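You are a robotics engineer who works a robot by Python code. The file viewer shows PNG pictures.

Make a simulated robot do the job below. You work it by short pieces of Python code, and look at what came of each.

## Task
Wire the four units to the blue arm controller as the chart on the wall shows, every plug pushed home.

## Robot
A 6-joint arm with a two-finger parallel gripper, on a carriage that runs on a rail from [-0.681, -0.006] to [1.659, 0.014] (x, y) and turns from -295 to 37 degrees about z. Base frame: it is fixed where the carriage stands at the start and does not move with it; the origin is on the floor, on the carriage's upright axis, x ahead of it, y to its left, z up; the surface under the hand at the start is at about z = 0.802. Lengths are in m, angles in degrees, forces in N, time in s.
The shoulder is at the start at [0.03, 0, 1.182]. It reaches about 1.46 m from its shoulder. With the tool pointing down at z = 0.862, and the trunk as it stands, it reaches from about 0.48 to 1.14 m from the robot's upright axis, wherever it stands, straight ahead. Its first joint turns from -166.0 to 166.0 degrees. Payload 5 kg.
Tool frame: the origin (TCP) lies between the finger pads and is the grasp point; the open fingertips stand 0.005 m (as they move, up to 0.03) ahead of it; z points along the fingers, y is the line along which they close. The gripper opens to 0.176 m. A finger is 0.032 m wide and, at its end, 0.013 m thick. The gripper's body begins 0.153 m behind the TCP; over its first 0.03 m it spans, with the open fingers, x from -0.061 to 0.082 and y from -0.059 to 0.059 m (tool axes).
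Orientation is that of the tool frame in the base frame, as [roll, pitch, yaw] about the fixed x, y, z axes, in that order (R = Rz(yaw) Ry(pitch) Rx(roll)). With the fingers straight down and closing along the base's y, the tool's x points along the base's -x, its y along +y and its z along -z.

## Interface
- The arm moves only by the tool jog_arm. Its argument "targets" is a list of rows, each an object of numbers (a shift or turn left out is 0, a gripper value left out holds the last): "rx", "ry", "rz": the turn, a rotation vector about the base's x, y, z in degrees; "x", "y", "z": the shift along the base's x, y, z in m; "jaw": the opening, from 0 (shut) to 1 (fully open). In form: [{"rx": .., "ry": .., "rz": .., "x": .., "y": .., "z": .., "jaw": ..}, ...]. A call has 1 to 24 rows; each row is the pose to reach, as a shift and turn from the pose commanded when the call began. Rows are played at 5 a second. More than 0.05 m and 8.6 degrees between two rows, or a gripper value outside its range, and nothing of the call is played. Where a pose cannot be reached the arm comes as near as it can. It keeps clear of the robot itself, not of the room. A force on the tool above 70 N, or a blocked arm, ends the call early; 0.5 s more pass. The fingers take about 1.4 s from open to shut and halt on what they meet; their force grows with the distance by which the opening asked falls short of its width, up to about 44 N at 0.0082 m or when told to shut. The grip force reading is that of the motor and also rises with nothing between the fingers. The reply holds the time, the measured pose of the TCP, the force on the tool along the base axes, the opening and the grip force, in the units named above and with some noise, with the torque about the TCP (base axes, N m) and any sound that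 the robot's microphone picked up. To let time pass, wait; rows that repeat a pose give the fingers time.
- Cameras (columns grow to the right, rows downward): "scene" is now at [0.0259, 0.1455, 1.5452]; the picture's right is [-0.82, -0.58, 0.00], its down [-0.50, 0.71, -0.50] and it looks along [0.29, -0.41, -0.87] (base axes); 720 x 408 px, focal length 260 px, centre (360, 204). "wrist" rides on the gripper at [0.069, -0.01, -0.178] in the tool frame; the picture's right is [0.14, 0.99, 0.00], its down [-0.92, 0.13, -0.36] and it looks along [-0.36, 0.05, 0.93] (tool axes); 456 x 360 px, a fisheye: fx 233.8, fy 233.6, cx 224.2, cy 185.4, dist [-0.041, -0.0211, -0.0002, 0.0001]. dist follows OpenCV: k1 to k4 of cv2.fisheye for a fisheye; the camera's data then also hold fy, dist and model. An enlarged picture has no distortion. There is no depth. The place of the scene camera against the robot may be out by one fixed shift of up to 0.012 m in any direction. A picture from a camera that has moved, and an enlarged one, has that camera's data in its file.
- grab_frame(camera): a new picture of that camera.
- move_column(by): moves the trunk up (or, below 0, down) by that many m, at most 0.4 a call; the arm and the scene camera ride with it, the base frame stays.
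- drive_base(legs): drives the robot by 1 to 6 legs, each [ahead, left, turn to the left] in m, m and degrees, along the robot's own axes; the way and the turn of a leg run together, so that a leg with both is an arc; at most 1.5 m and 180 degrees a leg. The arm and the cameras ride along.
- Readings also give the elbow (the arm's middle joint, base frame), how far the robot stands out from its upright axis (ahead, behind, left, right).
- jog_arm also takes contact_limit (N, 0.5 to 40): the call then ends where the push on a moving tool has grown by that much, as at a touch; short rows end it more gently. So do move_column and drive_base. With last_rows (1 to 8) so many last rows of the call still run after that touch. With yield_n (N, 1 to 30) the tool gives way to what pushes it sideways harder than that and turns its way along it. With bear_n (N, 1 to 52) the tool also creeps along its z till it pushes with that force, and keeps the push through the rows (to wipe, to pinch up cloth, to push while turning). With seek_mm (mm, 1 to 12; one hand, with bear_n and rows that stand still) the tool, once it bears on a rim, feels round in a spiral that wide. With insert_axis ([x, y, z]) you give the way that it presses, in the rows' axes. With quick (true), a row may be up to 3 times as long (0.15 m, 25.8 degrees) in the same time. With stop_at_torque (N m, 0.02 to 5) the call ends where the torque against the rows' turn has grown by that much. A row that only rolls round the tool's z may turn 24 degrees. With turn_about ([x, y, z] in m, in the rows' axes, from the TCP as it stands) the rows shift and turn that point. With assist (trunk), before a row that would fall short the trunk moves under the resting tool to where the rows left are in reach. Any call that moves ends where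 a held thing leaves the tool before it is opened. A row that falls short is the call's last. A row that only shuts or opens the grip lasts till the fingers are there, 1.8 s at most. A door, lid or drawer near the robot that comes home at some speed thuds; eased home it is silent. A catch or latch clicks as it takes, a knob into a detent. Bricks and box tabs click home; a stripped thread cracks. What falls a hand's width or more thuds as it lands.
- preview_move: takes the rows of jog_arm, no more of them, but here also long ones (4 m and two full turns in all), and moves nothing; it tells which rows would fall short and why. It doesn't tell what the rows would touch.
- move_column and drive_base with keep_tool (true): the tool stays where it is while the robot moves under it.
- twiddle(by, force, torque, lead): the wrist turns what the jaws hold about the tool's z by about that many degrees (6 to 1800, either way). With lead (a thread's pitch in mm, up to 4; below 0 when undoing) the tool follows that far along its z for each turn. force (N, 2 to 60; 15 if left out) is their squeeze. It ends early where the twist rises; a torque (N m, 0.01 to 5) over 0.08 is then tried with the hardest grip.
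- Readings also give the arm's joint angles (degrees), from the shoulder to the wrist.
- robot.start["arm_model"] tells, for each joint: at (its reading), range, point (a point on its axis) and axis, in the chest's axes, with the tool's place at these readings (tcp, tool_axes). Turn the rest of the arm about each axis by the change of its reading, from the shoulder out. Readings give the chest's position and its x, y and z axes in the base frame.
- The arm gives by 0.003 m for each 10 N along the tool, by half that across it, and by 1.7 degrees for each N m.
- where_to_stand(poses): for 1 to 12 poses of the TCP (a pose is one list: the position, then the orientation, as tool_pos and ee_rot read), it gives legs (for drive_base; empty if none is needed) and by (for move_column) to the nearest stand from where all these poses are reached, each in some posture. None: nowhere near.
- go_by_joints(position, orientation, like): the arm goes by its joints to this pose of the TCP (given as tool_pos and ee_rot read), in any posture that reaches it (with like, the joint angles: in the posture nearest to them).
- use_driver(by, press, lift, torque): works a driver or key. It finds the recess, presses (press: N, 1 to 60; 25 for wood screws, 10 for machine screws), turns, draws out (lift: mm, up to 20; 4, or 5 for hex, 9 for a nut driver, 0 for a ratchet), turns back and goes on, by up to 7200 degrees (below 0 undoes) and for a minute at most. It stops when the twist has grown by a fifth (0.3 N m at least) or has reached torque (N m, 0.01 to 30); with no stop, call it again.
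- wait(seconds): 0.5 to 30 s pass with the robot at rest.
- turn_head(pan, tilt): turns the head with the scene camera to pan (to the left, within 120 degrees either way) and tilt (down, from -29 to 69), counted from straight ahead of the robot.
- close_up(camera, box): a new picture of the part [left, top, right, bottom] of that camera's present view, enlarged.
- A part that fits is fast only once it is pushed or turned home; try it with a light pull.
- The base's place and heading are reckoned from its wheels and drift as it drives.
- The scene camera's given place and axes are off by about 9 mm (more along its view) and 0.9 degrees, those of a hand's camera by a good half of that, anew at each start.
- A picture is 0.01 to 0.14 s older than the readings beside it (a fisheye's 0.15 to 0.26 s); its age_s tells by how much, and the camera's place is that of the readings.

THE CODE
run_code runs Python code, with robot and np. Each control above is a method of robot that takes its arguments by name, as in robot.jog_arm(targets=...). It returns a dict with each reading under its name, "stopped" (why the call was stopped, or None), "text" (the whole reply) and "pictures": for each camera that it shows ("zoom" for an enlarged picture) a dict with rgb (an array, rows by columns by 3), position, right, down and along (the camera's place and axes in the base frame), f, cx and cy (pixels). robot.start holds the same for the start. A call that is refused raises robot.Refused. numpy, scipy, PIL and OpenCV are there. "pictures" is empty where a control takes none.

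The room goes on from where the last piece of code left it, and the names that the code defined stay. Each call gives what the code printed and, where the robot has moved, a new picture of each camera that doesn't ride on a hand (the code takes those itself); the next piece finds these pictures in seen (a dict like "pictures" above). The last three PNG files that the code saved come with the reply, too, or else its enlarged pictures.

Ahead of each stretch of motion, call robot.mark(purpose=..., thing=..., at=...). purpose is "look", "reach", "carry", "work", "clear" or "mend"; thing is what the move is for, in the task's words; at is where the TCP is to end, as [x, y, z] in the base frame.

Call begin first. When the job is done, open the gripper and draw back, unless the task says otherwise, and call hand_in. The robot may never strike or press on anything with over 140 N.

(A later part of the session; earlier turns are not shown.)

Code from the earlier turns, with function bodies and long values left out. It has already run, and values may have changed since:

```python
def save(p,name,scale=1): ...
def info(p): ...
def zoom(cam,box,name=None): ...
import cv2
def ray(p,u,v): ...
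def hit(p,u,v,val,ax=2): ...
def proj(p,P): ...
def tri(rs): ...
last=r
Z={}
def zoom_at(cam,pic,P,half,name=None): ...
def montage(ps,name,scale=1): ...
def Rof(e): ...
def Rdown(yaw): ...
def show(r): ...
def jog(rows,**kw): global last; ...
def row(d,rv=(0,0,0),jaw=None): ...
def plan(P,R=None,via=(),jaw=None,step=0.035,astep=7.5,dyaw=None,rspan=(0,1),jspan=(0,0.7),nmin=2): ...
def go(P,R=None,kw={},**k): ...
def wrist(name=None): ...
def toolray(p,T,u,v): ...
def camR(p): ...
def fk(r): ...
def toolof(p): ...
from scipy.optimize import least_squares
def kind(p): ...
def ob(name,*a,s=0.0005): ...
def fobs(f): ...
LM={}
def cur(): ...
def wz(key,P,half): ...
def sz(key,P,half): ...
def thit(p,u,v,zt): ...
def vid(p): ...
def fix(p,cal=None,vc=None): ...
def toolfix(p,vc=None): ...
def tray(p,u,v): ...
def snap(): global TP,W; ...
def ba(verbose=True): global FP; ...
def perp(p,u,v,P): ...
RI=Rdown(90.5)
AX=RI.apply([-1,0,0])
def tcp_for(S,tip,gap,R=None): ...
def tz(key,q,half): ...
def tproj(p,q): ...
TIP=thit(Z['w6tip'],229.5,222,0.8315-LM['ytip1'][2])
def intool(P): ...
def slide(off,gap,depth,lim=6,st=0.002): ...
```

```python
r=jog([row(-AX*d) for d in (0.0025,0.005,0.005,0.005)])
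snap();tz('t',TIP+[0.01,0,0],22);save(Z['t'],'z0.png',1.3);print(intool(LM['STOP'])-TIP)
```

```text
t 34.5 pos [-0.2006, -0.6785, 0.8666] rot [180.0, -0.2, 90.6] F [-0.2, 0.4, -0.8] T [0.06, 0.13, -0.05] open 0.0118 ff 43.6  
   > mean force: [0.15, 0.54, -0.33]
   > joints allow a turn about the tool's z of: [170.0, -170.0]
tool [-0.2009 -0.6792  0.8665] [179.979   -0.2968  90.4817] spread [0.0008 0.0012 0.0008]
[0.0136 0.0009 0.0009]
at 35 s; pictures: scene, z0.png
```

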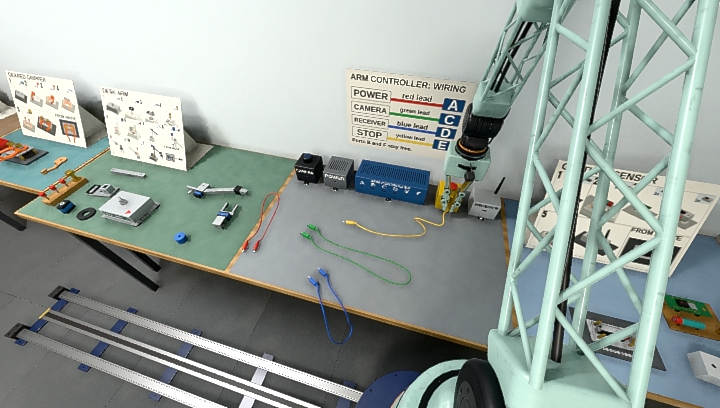

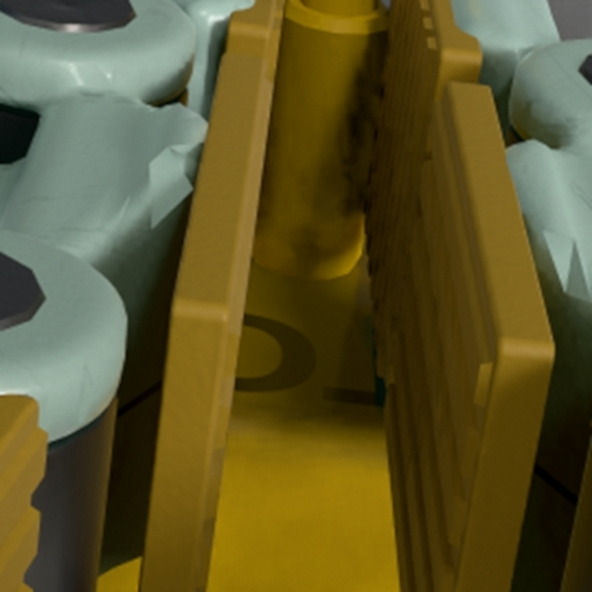

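```python
a=Z['t']
r=jog([row(-AX*0.0014)]*3)
snap();tz('t',TIP+[0.01,0,0],22);montage([a,Z['t']],'z0.png',1.3);print(intool(LM['STOP'])-TIP)
sz('sy2',[0.13,-0.535,0.806],30);save(Z['sy2'],'z1.png')
```

```text
t 35.2 pos [-0.2005, -0.6784, 0.8666] rot [179.8, -0.1, 90.4] F [-2.1, -2.2, -0.5] T [-0.08, -0.13, 0.0] open 0.0118 ff 43.5  
   > mean force: [-2.2, -2.51, -0.6]
   > joints allow a turn about the tool's z of: [170.0, -170.0]
tool [-0.2005 -0.6791  0.8661] [179.8357  -0.151   90.3986] spread [0.0003 0.0017 0.0009]
[0.0136 0.0005 0.0004]
at 35 s; pictures: scene, z0.png, z1.png
```

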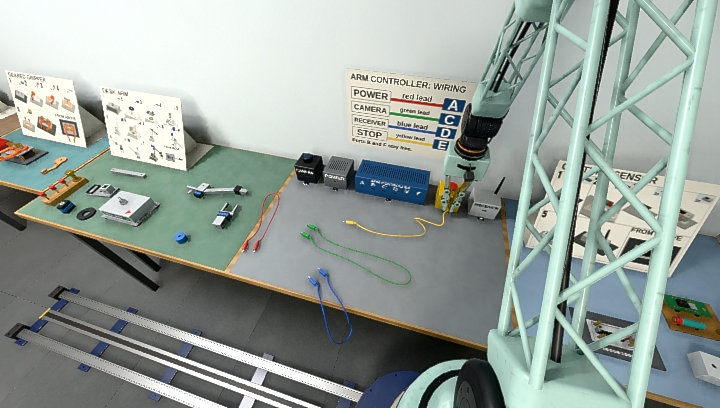

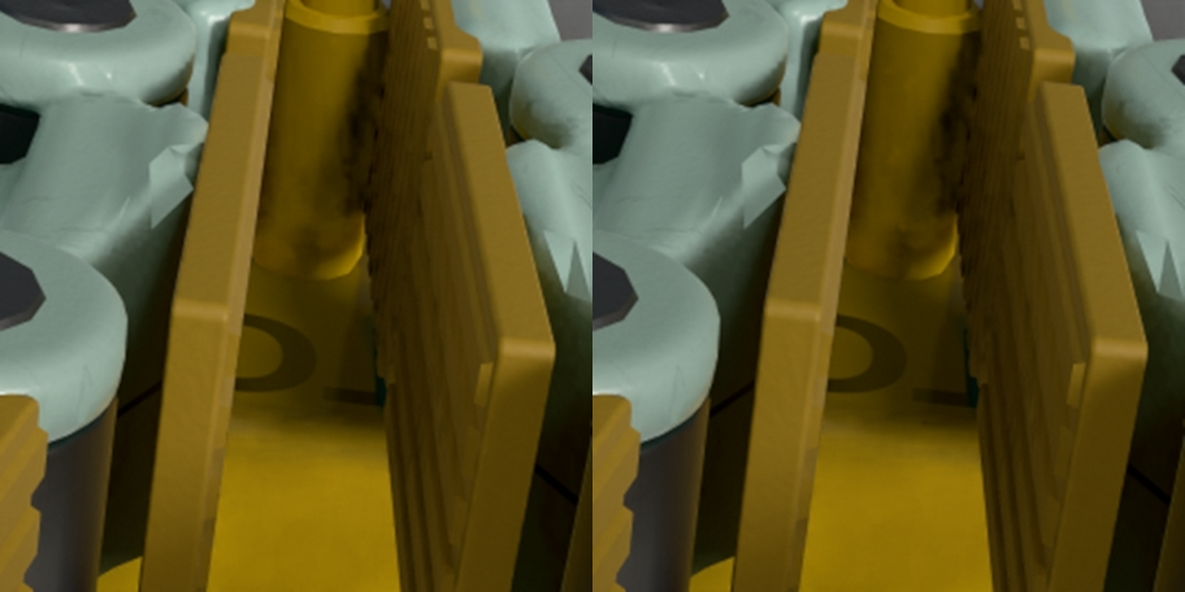

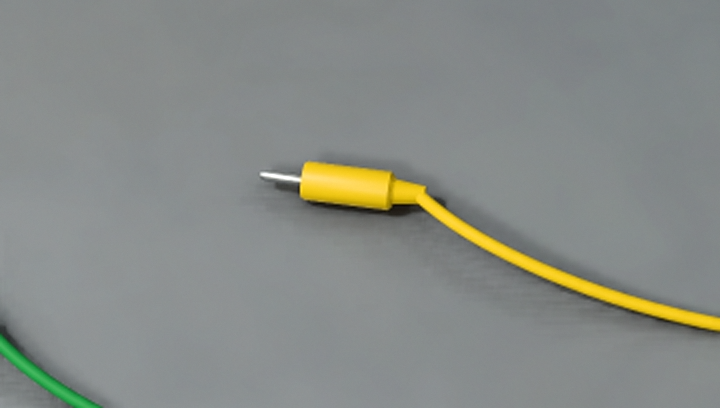

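```python
ZR=LM['ytip1'][2]
def plugpose(p,tipuv,tailuv,z):
    a=hit(fix(p),*tipuv,z);b=hit(fix(p),*tailuv,z);d=(a-b)/np.linalg.norm(a-b);ang=np.degrees(np.arctan2(d[1],d[0]))
    print('tip',a,'tail',b,'len',np.linalg.norm(a-b),'ang',ang);return a,d,ang
tip,d,ang=plugpose(Z['sy2'],(260,175),(426,193),ZR);G=tip-d*0.0365
def release(jaw,thing):
    p,_=cur();robot.mark(purpose='clear',thing=thing,at=(p+[0,0.005,0.04]).tolist())
    return jog([row([0,0,0],jaw=jaw)])
release(0.028,'yellow plug in STOP')
robot.mark(purpose='reach',thing='yellow lead, second plug',at=[G[0],G[1],0.832])
p,_=cur();P=np.array([G[0],G[1],0.853])
go(P,Rdown(ang+180),via=[p+[0,0.015,0.13],P+[0,0,0.14]],rspan=(0.15,0.85),step=0.04)
snap();wz('t',G+d*0.01,35);sz('t2',LM['STOP']+[0,0.02,0],25);montage([Z['t'],Z['t2']],'z0.png')
```

```text
tip [ 0.1636 -0.5352  0.8062] tail [ 0.1124 -0.5427  0.8062] len 0.05177457065428966 ang 8.243023137348688
t 36.0 pos [-0.2005, -0.6784, 0.8677] rot [179.7, -0.1, 90.4] F [1.0, 0.2, 0.9] T [0.0, 0.02, -0.01] open 0.0286 ff 0.1  
   > mean force: [-0.42, -1.09, -0.06]
   > joints allow a turn about the tool's z of: [170.0, -170.0]
rows 22
t 40.8 pos [0.1281, -0.5396, 0.8512] rot [-179.8, -0.1, -171.7] F [-0.4, 0.4, -0.7] T [-0.01, 0.0, -0.02] open 0.0286 ff 0.0  
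   > joints allow a turn about the tool's z of: [230.0, -110.0]
tool [ 0.128  -0.5402  0.8513] [-179.8557   -0.0867 -171.6972] spread [0.0005 0.0012 0.0004]
at 41 s; pictures: scene, z0.png
```

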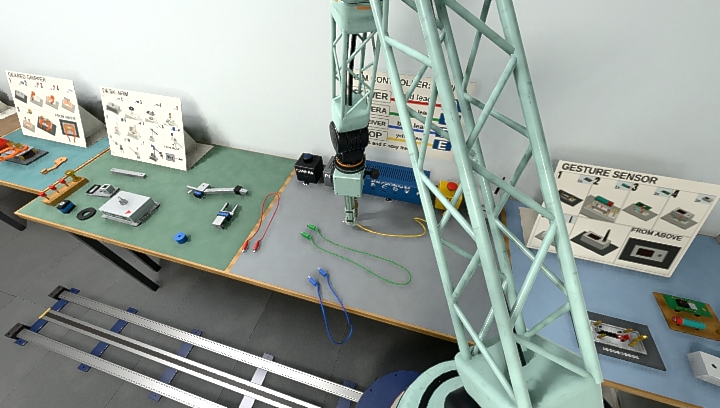

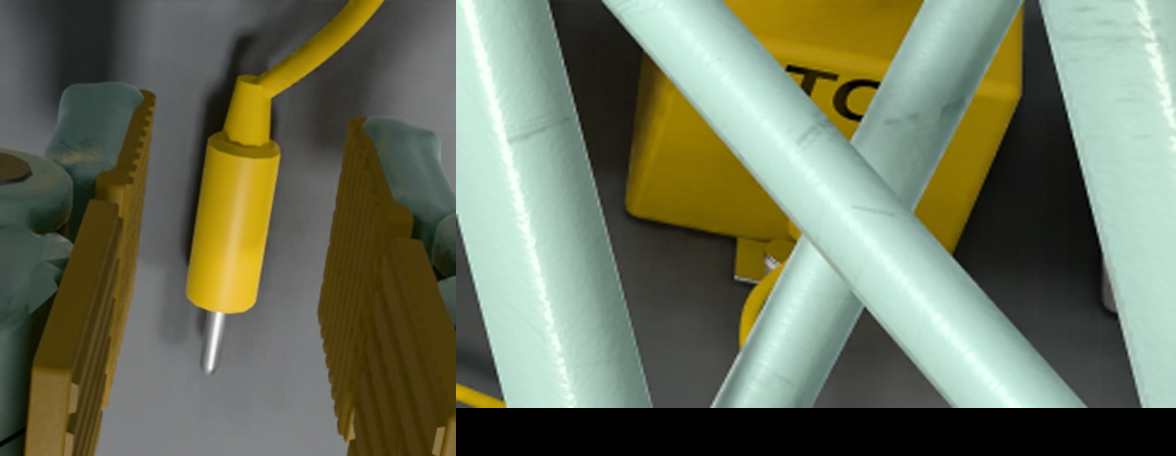

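```python
tip,d,ang=plugpose(Z['t'],(207,374),(252,84),ZR);G=tip-d*0.0362
def grasp(G,yaw,z=0.8318,pre=None):
    pl=plan([G[0],G[1],z],Rdown(yaw),via=[[G[0],G[1],(z+cur()[0][2])/2]],step=0.012,jaw=pre,jspan=(0,1))
    rows=[row(d_,np.degrees(r_.as_rotvec()),j) for d_,r_,j in pl]
    rows.append(dict(rows[-1],jaw=0.0))
    return jog(rows)
grasp(G,ang+180)
snap();zt=TP[0][2]-ZR;tz('t',[-0.012,0,0.025],35);sz('t2',G,35);montage([Z['t'],Z['t2']],'z0.png');print(zt)
```

```text
tip [ 0.1639 -0.5358  0.8062] tail [ 0.1134 -0.5424  0.8062] len 0.05091982353842802 ang 7.476381806593739
t 42.2 pos [0.1277, -0.539, 0.8335] rot [179.9, 0.4, -172.4] F [0.2, 0.2, -0.2] T [0.0, -0.01, -0.01] open 0.0114 ff 43.5  
   > joints allow a turn about the tool's z of: [230.0, -110.0]
tool [ 0.128  -0.5401  0.8329] [ 179.9585    0.3651 -172.4859] spread [0.0007 0.0019 0.001 ]
0.02673856071354397
at 42 s; pictures: scene, z0.png
```

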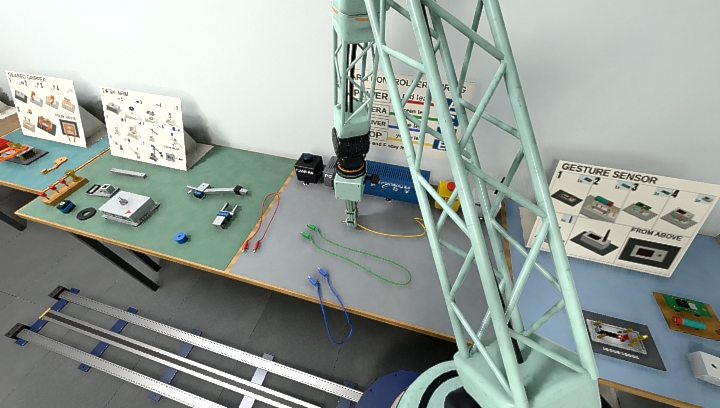

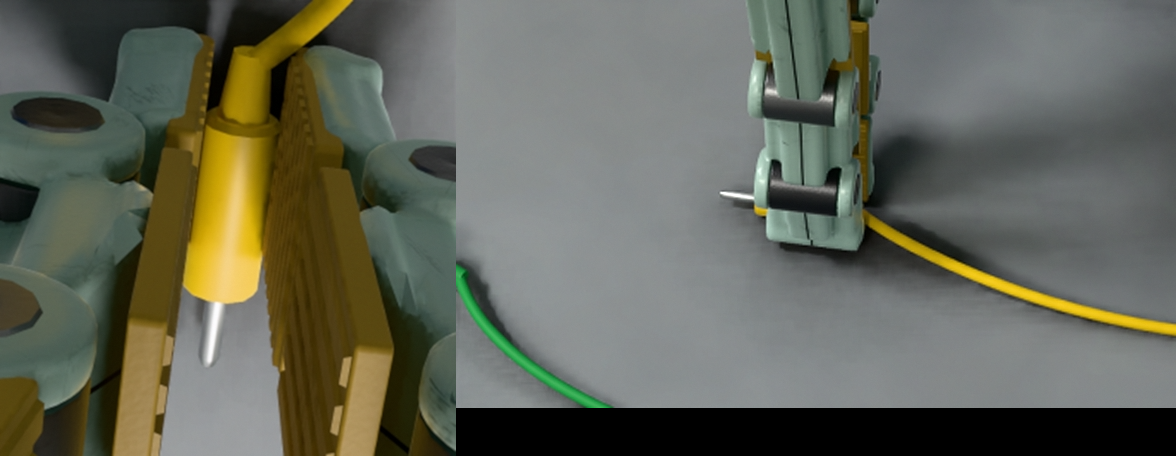

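```python
TIP=thit(Z['t'],206.5,366,zt);print(TIP,thit(Z['t'],251,56,zt))
def aim(S):
    snap();tz('aim',TIP+[0.004,0,0],24);sz('t2',LM[S]+[0,0.02,0],30)
    a=tproj(Z['aim'],TIP);b=proj(fix(Z['aim']),LM[S]);print('pred tip',a*2,'socket',b*2);save(Z['aim'],'z0.png',2);save(Z['t2'],'z1.png')
P=tcp_for(LM['E'],TIP,0.010)
robot.mark(purpose='carry',thing='yellow lead, second plug to port E',at=P.tolist())
p,_=cur()
go(P,RI,via=[p+[0,0,0.11],P+[0,0.10,0.03]],rspan=(0.1,0.9))
aim('E')
```

```text
[-0.0372 -0.0003  0.0267] [ 0.0142 -0.0002  0.0267]
rows 20
t 43.6 pos [0.1054, -0.5431, 0.8851] rot [179.9, 0.5, 172.5] F [-1.4, -0.7, 0.4] T [0.01, -0.04, -0.01] open 0.0002 ff 29.4 STOP stopped in row 6: the held thing left the tool; the commanded pose is now the measured one
   > joints allow a turn about the tool's z of: [220.0, -120.0]
   > stopped in row 6: the held thing left the tool; the commanded pose is now the measured one
tool [ 0.105  -0.5431  0.8847] [179.9778   0.5041 172.4882] spread [0.0006 0.001  0.0008]
pred tip [451.4662 504.6352] socket [-2373.8864 -2638.361 ]
at 44 s; pictures: scene, z0.png, z1.png
```

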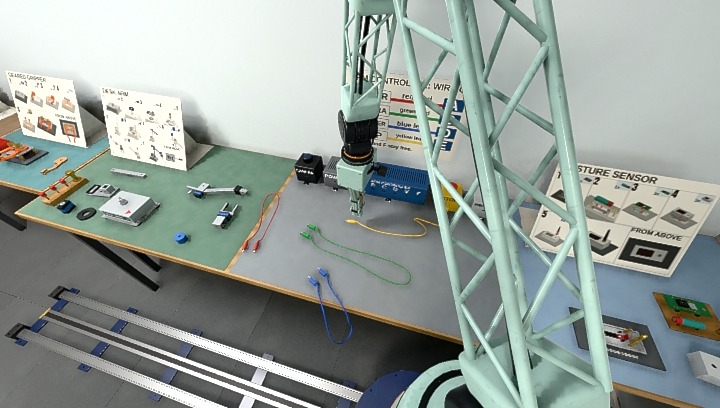

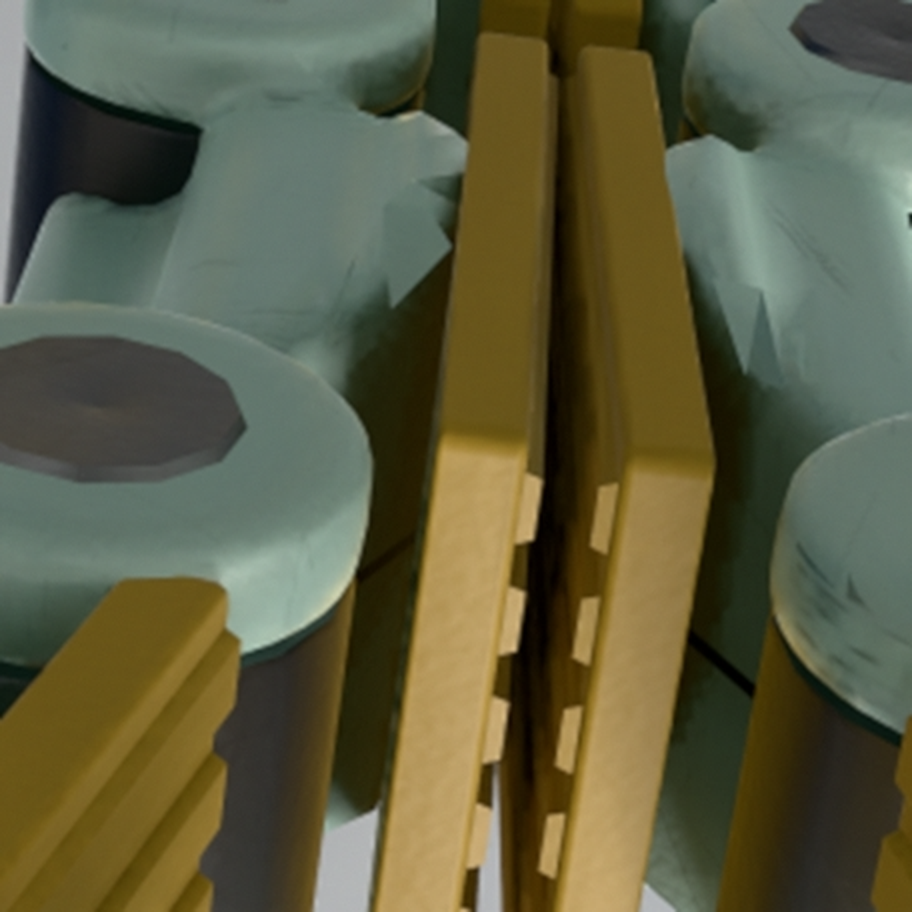

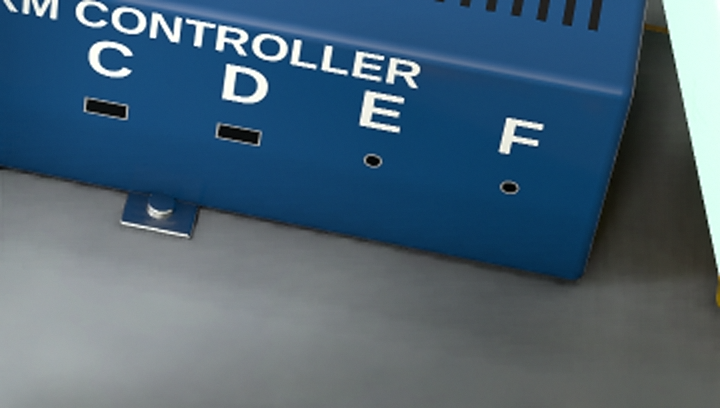

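```python
sz('t2',[0.13,-0.54,0.806],30);save(Z['t2'],'z1.png');save(W,'w.png',2)
tz('t',[0.015,0,0.025],20);save(Z['t'],'z0.png',1.5)
```

```text
at 44 s; pictures: z1.png, w.png, z0.png
```

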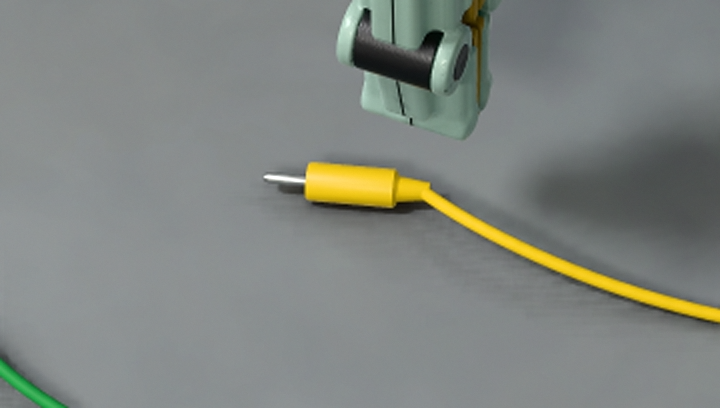

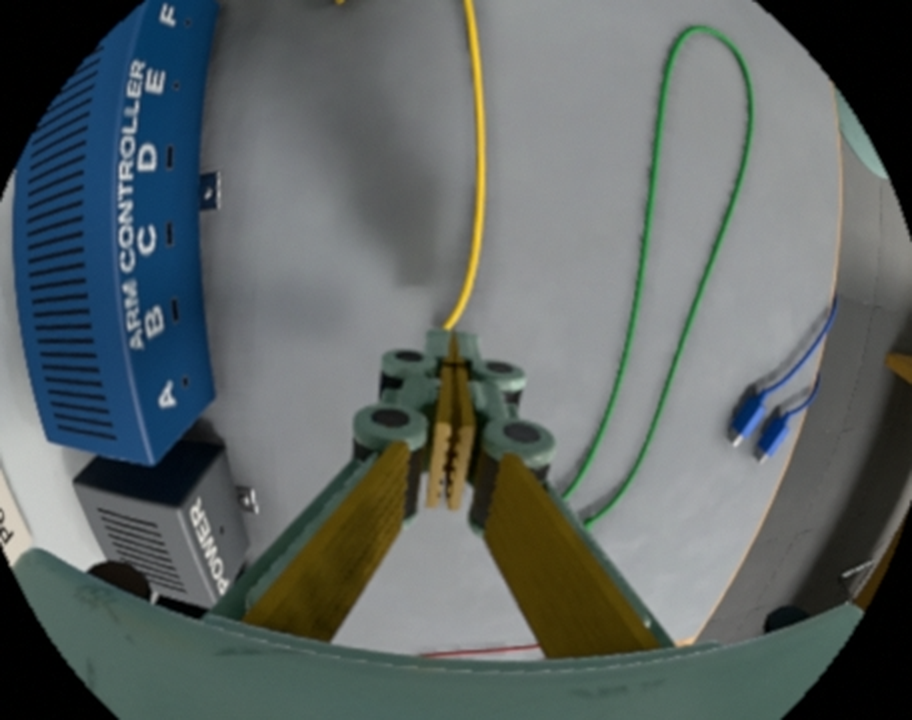

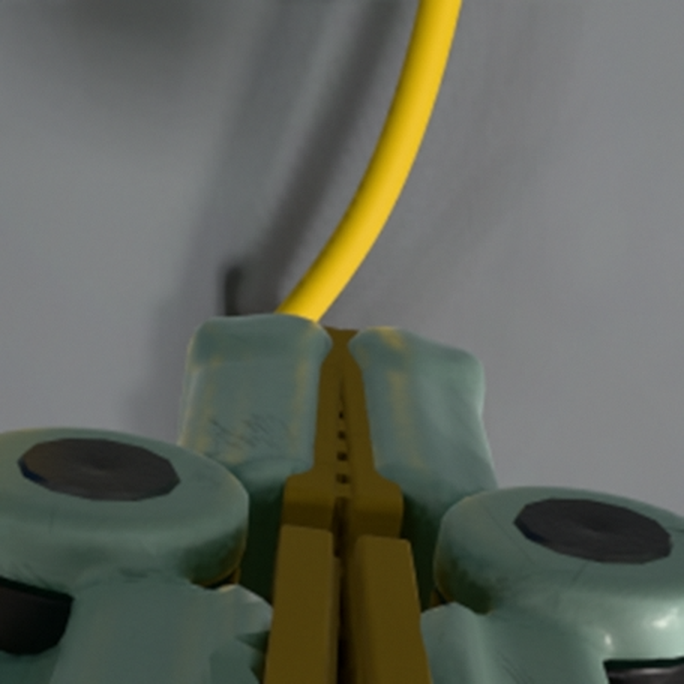

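```python
def thitx(p,u,v,x):
    o,d=tray(p,u,v); return o+d*(x-o[0])/d[0]
print(0.0366,thitx(Z['w2L'],360/1.6,346/1.6,0.0156),thitx(Z['w2R'],1057/1.6-456,370/1.6,0.0156))
print(0.0272,thitx(Z['w4'],33,331,0.0156),thitx(Z['w3'],39,373,0.0156))
print(0.0118,thitx(Z['w6tip'],282/2,327/2,0.0156),thitx(Z['w6tip'],868/2,400/2,0.0156))
print(0.0002,thitx(Z['aim'],441/2,435/2,0.0156),thitx(Z['aim'],713/2,460/2,0.0156))
tip,d,ang=plugpose(Z['t2'],(264,178),(431,190),ZR)
```

```text
0.0366 [ 0.0156 -0.0245 -0.0609] [ 0.0156  0.0244 -0.0606]
0.0272 [ 0.0156 -0.0199 -0.0619] [ 0.0156 -0.0201 -0.061 ]
0.0118 [ 0.0156 -0.0117 -0.0616] [ 0.0156  0.0115 -0.0619]
0.0002 [ 0.0156 -0.0054 -0.0642] [ 0.0156  0.0052 -0.0636]
tip [ 0.1601 -0.5398  0.8062] tail [ 0.1091 -0.5495  0.8062] len 0.05192071388324636 ang 10.833189656802457
at 44 s; pictures: none, as the robot has not moved
```

```python
G=tip-d*0.0362
robot.mark(purpose='mend',thing='yellow lead, second plug (grip again, deeper)',at=[G[0],G[1],0.830])
P=np.array([G[0],G[1],0.846])
go(P,Rdown(ang-0.7+180),via=[P+[0,0,0.03]],jaw=0.024,jspan=(0,0.5),rspan=(0,0.8),step=0.02)
snap();wz('t',G+d*0.01,35);save(Z['t'],'z0.png')
```

```text
rows 6
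t 45.2 pos [0.1249, -0.5458, 0.8462] rot [-179.8, -0.1, -169.7] F [1.5, 0.0, -0.1] T [-0.04, -0.01, 0.0] open 0.0242 ff 0.0  
   > joints allow a turn about the tool's z of: [240.0, -110.0]
tool [ 0.125  -0.5467  0.8452] [-179.8      -0.1231 -169.7073] spread [0.0002 0.0016 0.0016]
at 45 s; pictures: scene, z0.png
```

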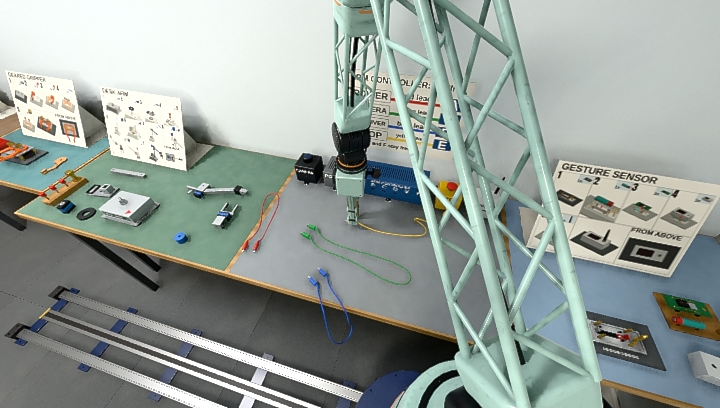

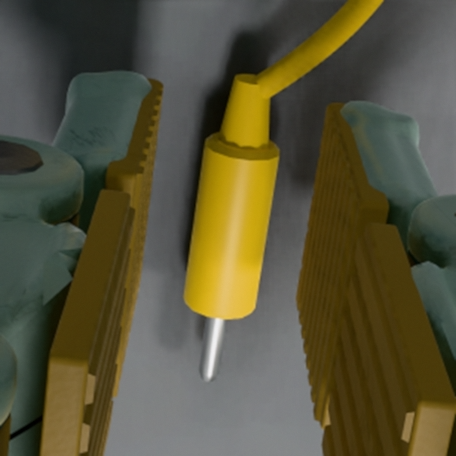

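```python
tip,d,ang=plugpose(Z['t'],(206.5,382),(250,83),ZR);G=tip-d*0.0358
def grasp(G,yaw,sink=0.0007,zfloor=0.8305):
    p,R=cur();dxy=np.array([G[0]-p[0],G[1]-p[1],0]);rv=np.degrees((Rdown(yaw)*R.inv()).as_rotvec());rv[:2]*=0.5;h=p[2]-zfloor
    hs=[(h-0.004)*0.6]+list(np.arange(h-0.004,h+0.0061,0.002))
    r=jog([row(dxy+[0,0,-x],rv) for x in hs],contact_limit=3)
    if r['tool_pos'][2]>zfloor+0.0035: print('stopped high');return r
    return jog([row([0,0,-sink],jaw=0)]*2)
grasp(G,ang+180)
snap();zt=TP[0][2]-ZR;tz('t',[-0.012,0,0.025],35);sz('t2',G,35);montage([Z['t'],Z['t2']],'z0.png');print(zt)
```

```text
tip [ 0.161  -0.5397  0.8062] tail [ 0.1105 -0.5487  0.8062] len 0.0513343702551476 ang 10.080845810186732
t 47.0 pos [0.1264, -0.5469, 0.8311] rot [-179.8, 0.0, -169.7] F [-0.6, -0.7, 0.4] T [0.0, -0.01, -0.01] open 0.0242 ff 0.0 STOP stopped in row 6: the force on the tool changed by as much as was asked; the commanded pose now lies on the row's line, as far along as the tool got
   > joints allow a turn about the tool's z of: [240.0, -110.0]
   > stopped in row 6: the force on the tool changed by as much as was asked; the commanded pose now lies on the row's line, as far along as the tool got
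t 48.0 pos [0.1262, -0.5466, 0.8305] rot [-179.8, 0.0, -170.3] F [0.2, 0.8, 2.1] T [0.0, -0.05, 0.02] open 0.0114 ff 43.0  
   > joints allow a turn about the tool's z of: [240.0, -110.0]
tool [ 0.126  -0.5468  0.83  ] [-179.8181   -0.0551 -170.3009] spread [0.0006 0.0011 0.0012]
0.02375910413076099
at 48 s; pictures: scene, z0.png
```

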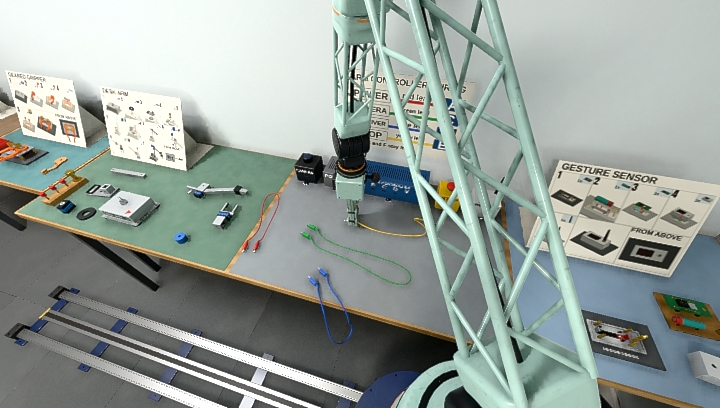

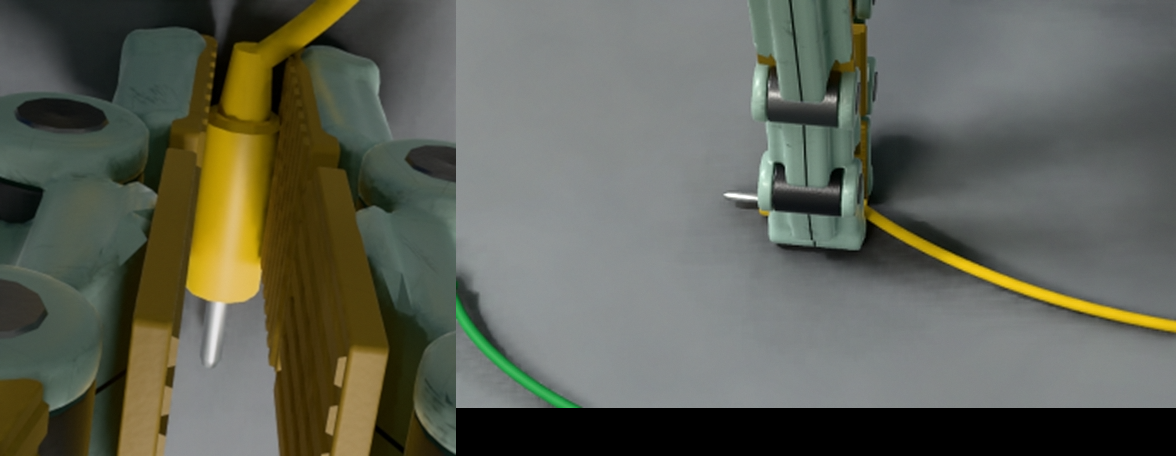

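```python
TIP=thit(Z['t'],209,367,zt);print(TIP,thit(Z['t'],251,52,zt))
P=tcp_for(LM['E'],TIP,0.010)
robot.mark(purpose='carry',thing='yellow lead, second plug to port E',at=P.tolist())
p,_=cur()
go(P+[0,0,0.0004],RI,via=[p+[0,0,0.11],P+[0,0.10,0.03]],rspan=(0.1,0.9))
aim('E')
```

```text
[-0.0357 -0.      0.0238] [ 0.0157 -0.0004  0.0238]
rows 20
t 52.3 pos [-0.0409, -0.653, 0.8655] rot [180.0, 0.0, 90.8] F [0.0, -0.5, 0.2] T [0.05, -0.06, 0.01] open 0.0114 ff 44.0  
   > joints allow a turn about the tool's z of: [150.0, -190.0]
tool [-0.0415 -0.6533  0.8647] [179.9779  -0.0387  90.8059] spread [0.0016 0.0014 0.0013]
pred tip [441.9773 506.9196] socket [421.4518 643.8536]
at 52 s; pictures: scene, z0.png, z1.png
```

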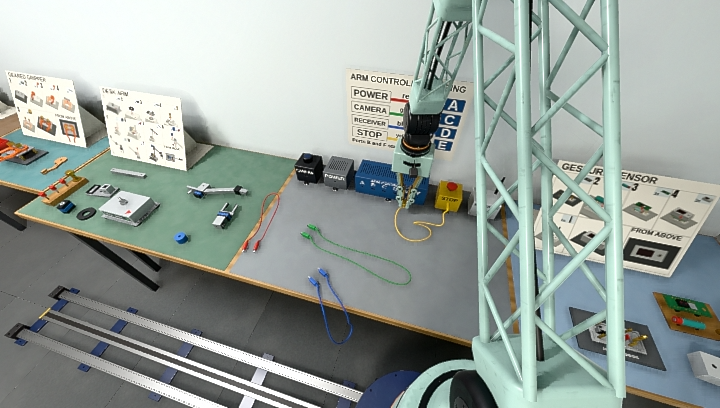

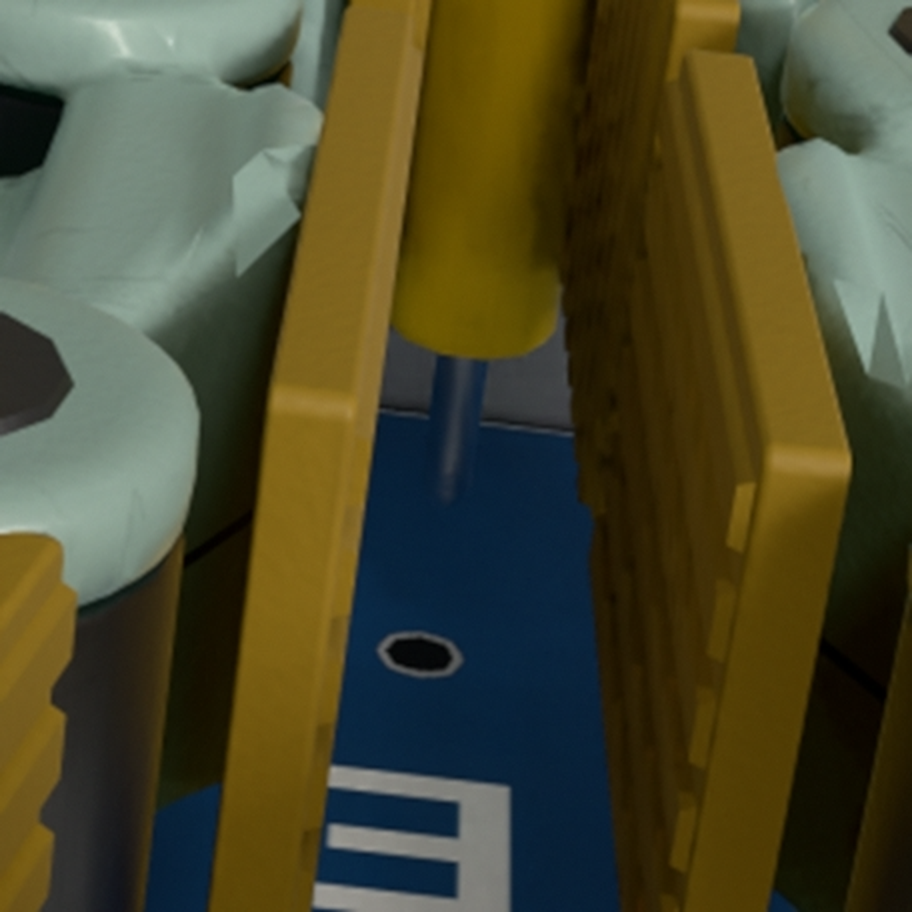

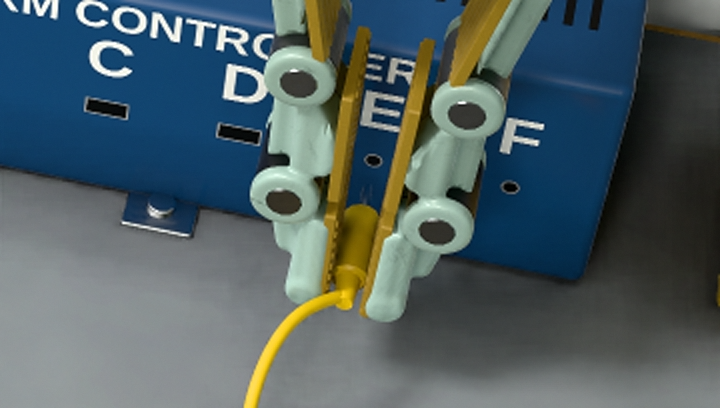

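```python
def offsets(S,tipuv,sockuv):
    global TIP
    TIP=thit(Z['aim'],tipuv[0]/2,tipuv[1]/2,TIP[2]); zs=intool(LM[S])[2]
    q=thit(Z['aim'],sockuv[0]/2,sockuv[1]/2,zs); D=TP[1].apply(q-TIP); gap=D@AX; off=D-gap*AX
    print('TIP',TIP,'gap',gap,'off',off,'socket at',TP[0]+TP[1].apply(q)); return off,gap
def look_in(S):
    snap();tz('t',TIP+[0.01,0,0],30);sz('t2',LM[S]+[0,0.02,0],25);montage([Z['t'],Z['t2']],'z0.png',1.3)
    print('depth',(TP[0]+TP[1].apply(TIP)-Q0)@AX)
def insert(S,off,gap,pin,thing):
    global Q0
    Q0=TP[0]+TP[1].apply(TIP)+off+gap*AX
    robot.mark(purpose='work',thing=thing,at=(TP[0]+off+(gap+pin)*AX).tolist())
    r=slide(off,gap,pin+0.003); snap(); dep=(TP[0]+TP[1].apply(TIP)-Q0)@AX; print('depth',dep)
    if dep>0.0035:
        L=pin-dep+0.0055; n=int(np.ceil(L/0.002))
        r=jog([row(AX*L*(i+1)/n) for i in range(n)],contact_limit=25)
    look_in(S)
off,gap=offsets('E',(447,504),(420,654))
insert('E',off*0.8,gap,0.014,'yellow plug into port E')
```

```text
TIP [-0.0354  0.0003  0.0238] gap 0.012343382740851344 off [-0.0003 -0.     -0.0007] socket at [-0.0409 -0.701   0.8402]
t 54.7 pos [-0.0414, -0.6739, 0.8645] rot [179.9, -0.3, 90.8] F [0.3, 0.0, 1.1] T [0.29, 0.02, 0.02] open 0.0114 ff 43.4 STOP stopped in row 9: the force on the tool changed by as much as was asked; the commanded pose now lies on the row's line, as far along as the tool got
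   > joints allow a turn about the tool's z of: [150.0, -190.0]
   > stopped in row 9: the force on the tool changed by as much as was asked; the commanded pose now lies on the row's line, as far along as the tool got
tool [-0.0416 -0.6742  0.8642] [179.9277  -0.2468  90.761 ] spread [0.0005 0.0009 0.0009]
depth 0.008512344478497292
t 56.2 pos [-0.0398, -0.678, 0.864] rot [-180.0, -0.6, 90.7] F [0.5, 14.0, 5.5] T [0.2, 0.05, -0.02] open 0.0114 ff 43.3  
   > joints allow a turn about the tool's z of: [150.0, -190.0]
   > heard: snap
tool [-0.0409 -0.6791  0.864 ] [-179.9466   -0.5397   90.7459] spread [0.0021 0.0021 0.0011]
depth 0.013286431256496712
at 56 s; pictures: scene, z0.png
```

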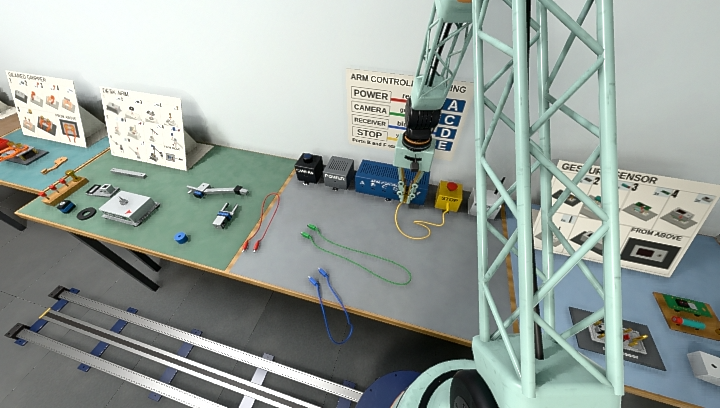

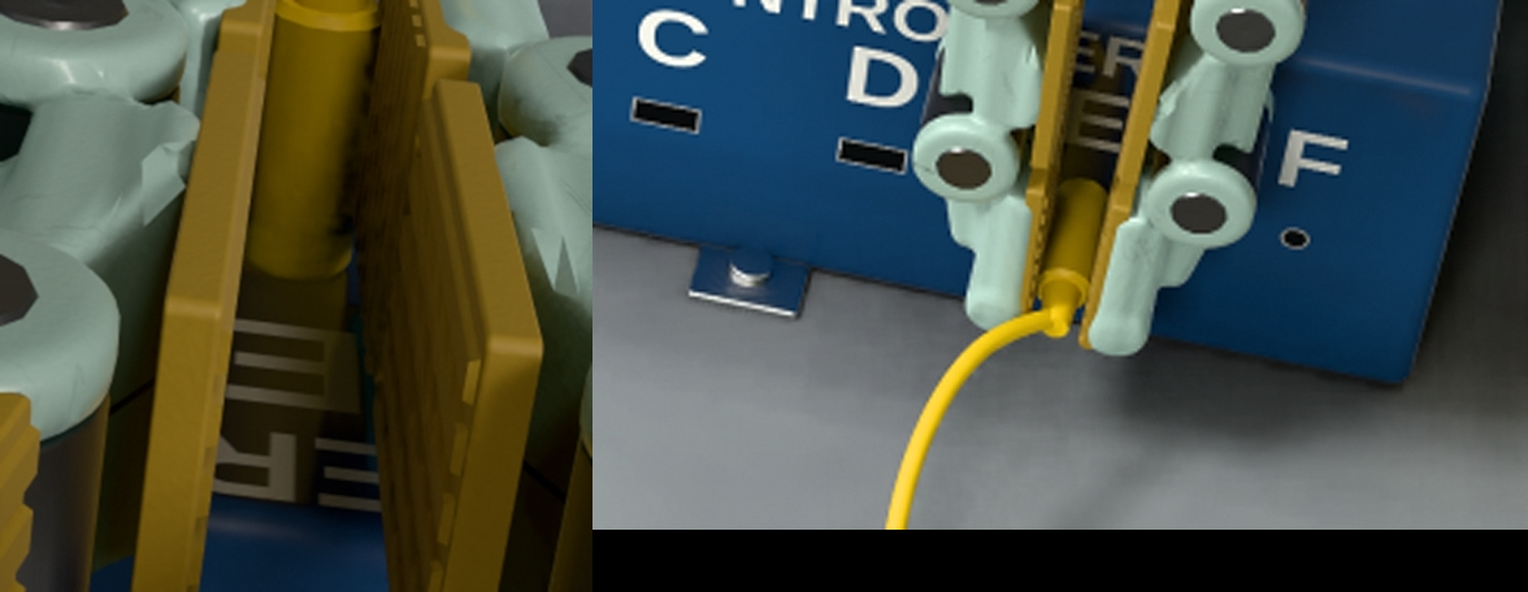

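```python
def pull(S,k=2260.,f=2.4):
    F=np.array(last['contact_force']); L=(F@-AX+f)/k
    r=jog([row(-AX*L*x) for x in (0.55,1,1,1)]); look_in(S)
pull('E')
sz('sg',[0.27,-0.455,0.81],30);save(Z['sg'],'z1.png');sz('sr',[0.43,-0.34,0.81],30);save(Z['sr'],'z2.png')
```

```text
t 57.0 pos [-0.0398, -0.6776, 0.8636] rot [179.9, 0.2, 90.6] F [-1.7, -5.4, -1.2] T [-0.02, -0.01, -0.07] open 0.0114 ff 43.4  
   > mean force: [-1.61, -5.24, -1.3]
   > joints allow a turn about the tool's z of: [150.0, -190.0]
tool [-0.0406 -0.6783  0.8635] [179.9203   0.2137  90.6523] spread [0.0016 0.0017 0.0001]
depth 0.012785491437480345
at 57 s; pictures: scene, z0.png, z1.png, z2.png
```

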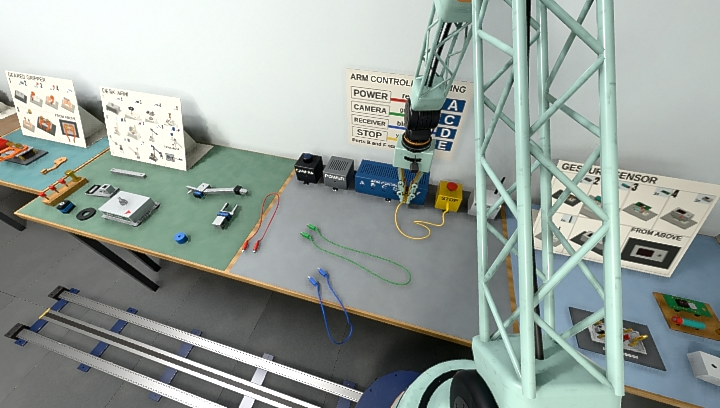

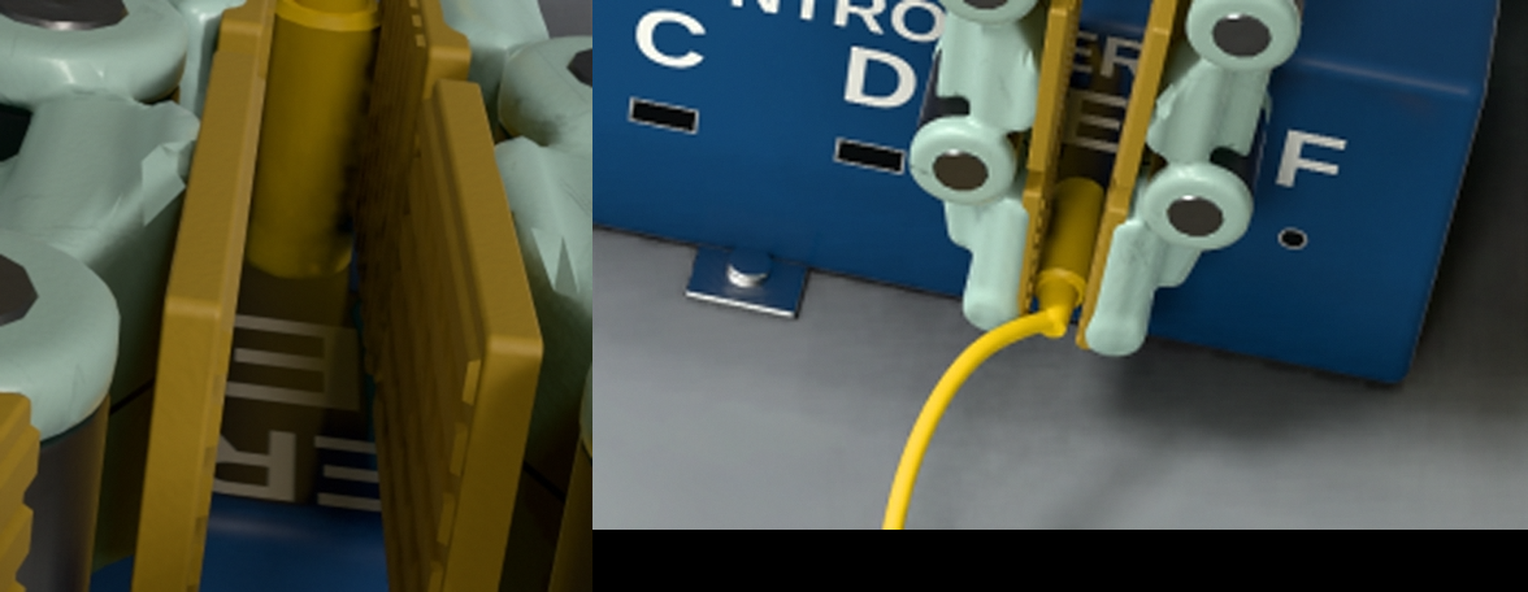

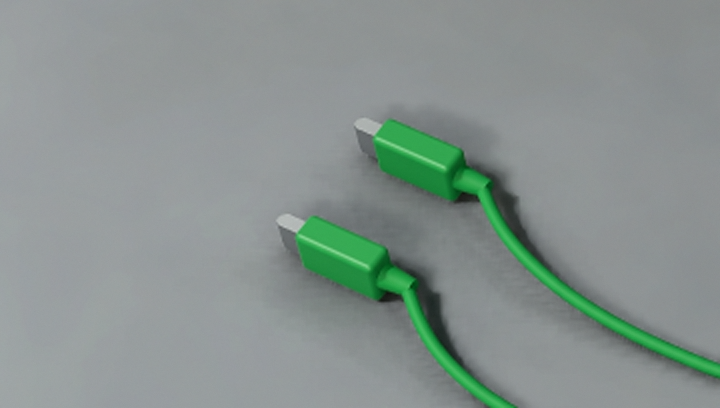

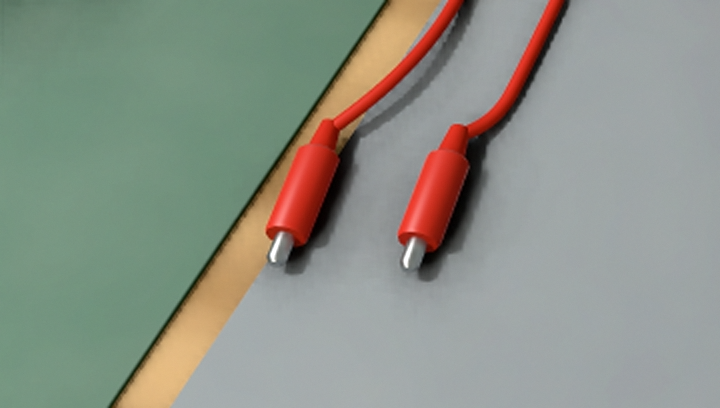

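```python
from scipy.spatial import ConvexHull
from scipy import ndimage as ndi
def cmask(rgb,col):
    a=ndi.gaussian_filter(rgb.astype(float),(0.8,0.8,0));r,g,b=a.transpose(2,0,1);s=a.sum(2)+30
    v={'g':g-np.maximum(r,b)*0.5-r*0.5,'b':b-r,'r':r-g}[col]/s
    return v>{'g':0.13,'b':0.17,'r':0.18}[col]
sph=np.array([[np.cos(a)*np.cos(b),np.sin(a)*np.cos(b),np.sin(b)] for a in np.linspace(0,np.pi/2,4) for b in np.linspace(0,np.pi/2,4)])
SG=np.array([[i,j,k] for i in(-1,1) for j in(-1,1) for k in(-1,1)])
def boxpts(dim,rr=0.0018): return np.concatenate([(np.array(dim)/2-rr+sph*rr)*s for s in SG])
def projN(p,P):
    q=P-p['position'];z=q@p['along'];return np.c_[p['cx']+p['f']*(q@p['right'])/z,p['cy']+p['f']*(q@p['down'])/z]
ANG=np.linspace(0,2*np.pi,90,endpoint=False);DIRS=np.c_[np.cos(ANG),np.sin(ANG)]
def outline(p,P):
    uv=projN(p,P);c=uv.mean(0);E=ConvexHull(uv-c).equations
    den=DIRS@E[:,:2].T;t=np.where(den>1e-9,-E[:,2]/np.maximum(den,1e-9),1e9).min(1);return c+DIRS*t[:,None]
def fitbox(pics,col,c0,yaw0,dim,free=(0,1,3),pitch0=0,roll0=0,name='fit.png',tipdim=None):
    fx=[fix(p) for p in pics];SD=[]
    for p in pics:
        m=cmask(p['rgb'],col);m=ndi.binary_fill_holes(m);SD.append(np.where(m,-(ndi.distance_transform_edt(m)-0.5),ndi.distance_transform_edt(~m)-0.5))
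    x0=np.r_[np.array(c0)*1000,yaw0,np.array(dim)*1000,pitch0,roll0].astype(float);free=list(free)
    def model(x): return x[:3]/1000+Rof([x[8],x[7],x[3]]).apply(boxpts(x[4:7]/1000))
    def res(y):
        x=x0.copy();x[free]+=y;P=model(x);r=[]
        for p,sd in zip(fx,SD):
            o=outline(p,P);r.append(ndi.map_coordinates(sd,[o[:,1]-0.5,o[:,0]-0.5],order=1,mode='nearest')*((x[:3]/1000-p['position'])@p['along'])/p['f']*1000)
        return np.concatenate(r)
    def jac(y): return np.array([(res(y+e*0.1)-res(y-e*0.1))/0.2 for e in np.eye(len(y))]).T
    y=np.zeros(len(free))
    for fs in (3,1,0.3): S=least_squares(res,y,jac,loss='cauchy',f_scale=fs);y=S.x
    x=x0.copy();x[free]+=y;print('c',x[:3]/1000,'yaw',round(x[3],2),'dim',x[4:7],'pitch,roll',x[7:],'med',np.median(abs(S.fun)))
    ims=[]
    for p in fx:
        im=p['rgb'].copy();cv2.polylines(im,[np.round((outline(p,model(x))-0.5)*16).astype(np.int32)],True,(255,0,255),1,cv2.LINE_AA,4)
        if tipdim is not None:
            Pt=x[:3]/1000+Rof([x[8],x[7],x[3]]).apply(boxpts(tipdim,0.0005)+[x[4]/2000+tipdim[0]/2,0,0]);cv2.polylines(im,[np.round((outline(p,Pt)-0.5)*16).astype(np.int32)],True,(255,120,0),1,cv2.LINE_AA,4)
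        ims.append(im)
    montage(ims,name);return x[:3]/1000,x[3],x
c=hit(fix(Z['sg']),420,160,0.811);print(c)
cg2,yg2,x=fitbox([Z['sg'],Z['wg']],'g',c,-10,[0.029,0.012,0.02],free=range(7),name='z0.png',tipdim=[0.01,0.005,0.014])
c=hit(fix(Z['b']),395,130,0.811);print(c)
cb1,yb1,x=fitbox([Z['b'],Z['w3b'],Z['wb']],'b',c,-10,[0.029,0.012,0.02],free=range(9),name='z1.png',tipdim=[0.01,0.005,0.014])
c=hit(fix(Z['sg']),342,258,0.811)
cg1,yg1,x=fitbox([Z['sg'],Z['wg']],'g',c,-10,[0.029,0.012,0.02],free=range(7),name='z2.png',tipdim=[0.01,0.005,0.014])
```

```text
[ 0.2603 -0.4763  0.811 ]
c [ 0.2612 -0.4782  0.8082] yaw -11.12 dim [27.6927  9.9902 17.1213] pitch,roll [0. 0.] med 0.14650694353168658
[ 0.1588 -0.3195  0.811 ]
c [ 0.1586 -0.3211  0.8077] yaw -25.91 dim [27.7656 10.423  17.6556] pitch,roll [ 0.4908 -2.5368] med 0.10448236566860242
c [ 0.2686 -0.4389  0.8081] yaw -11.3 dim [27.6753  9.9468 17.4341] pitch,roll [0. 0.] med 0.16204093447373558
at 57 s; pictures: z0.png, z1.png, z2.png
```

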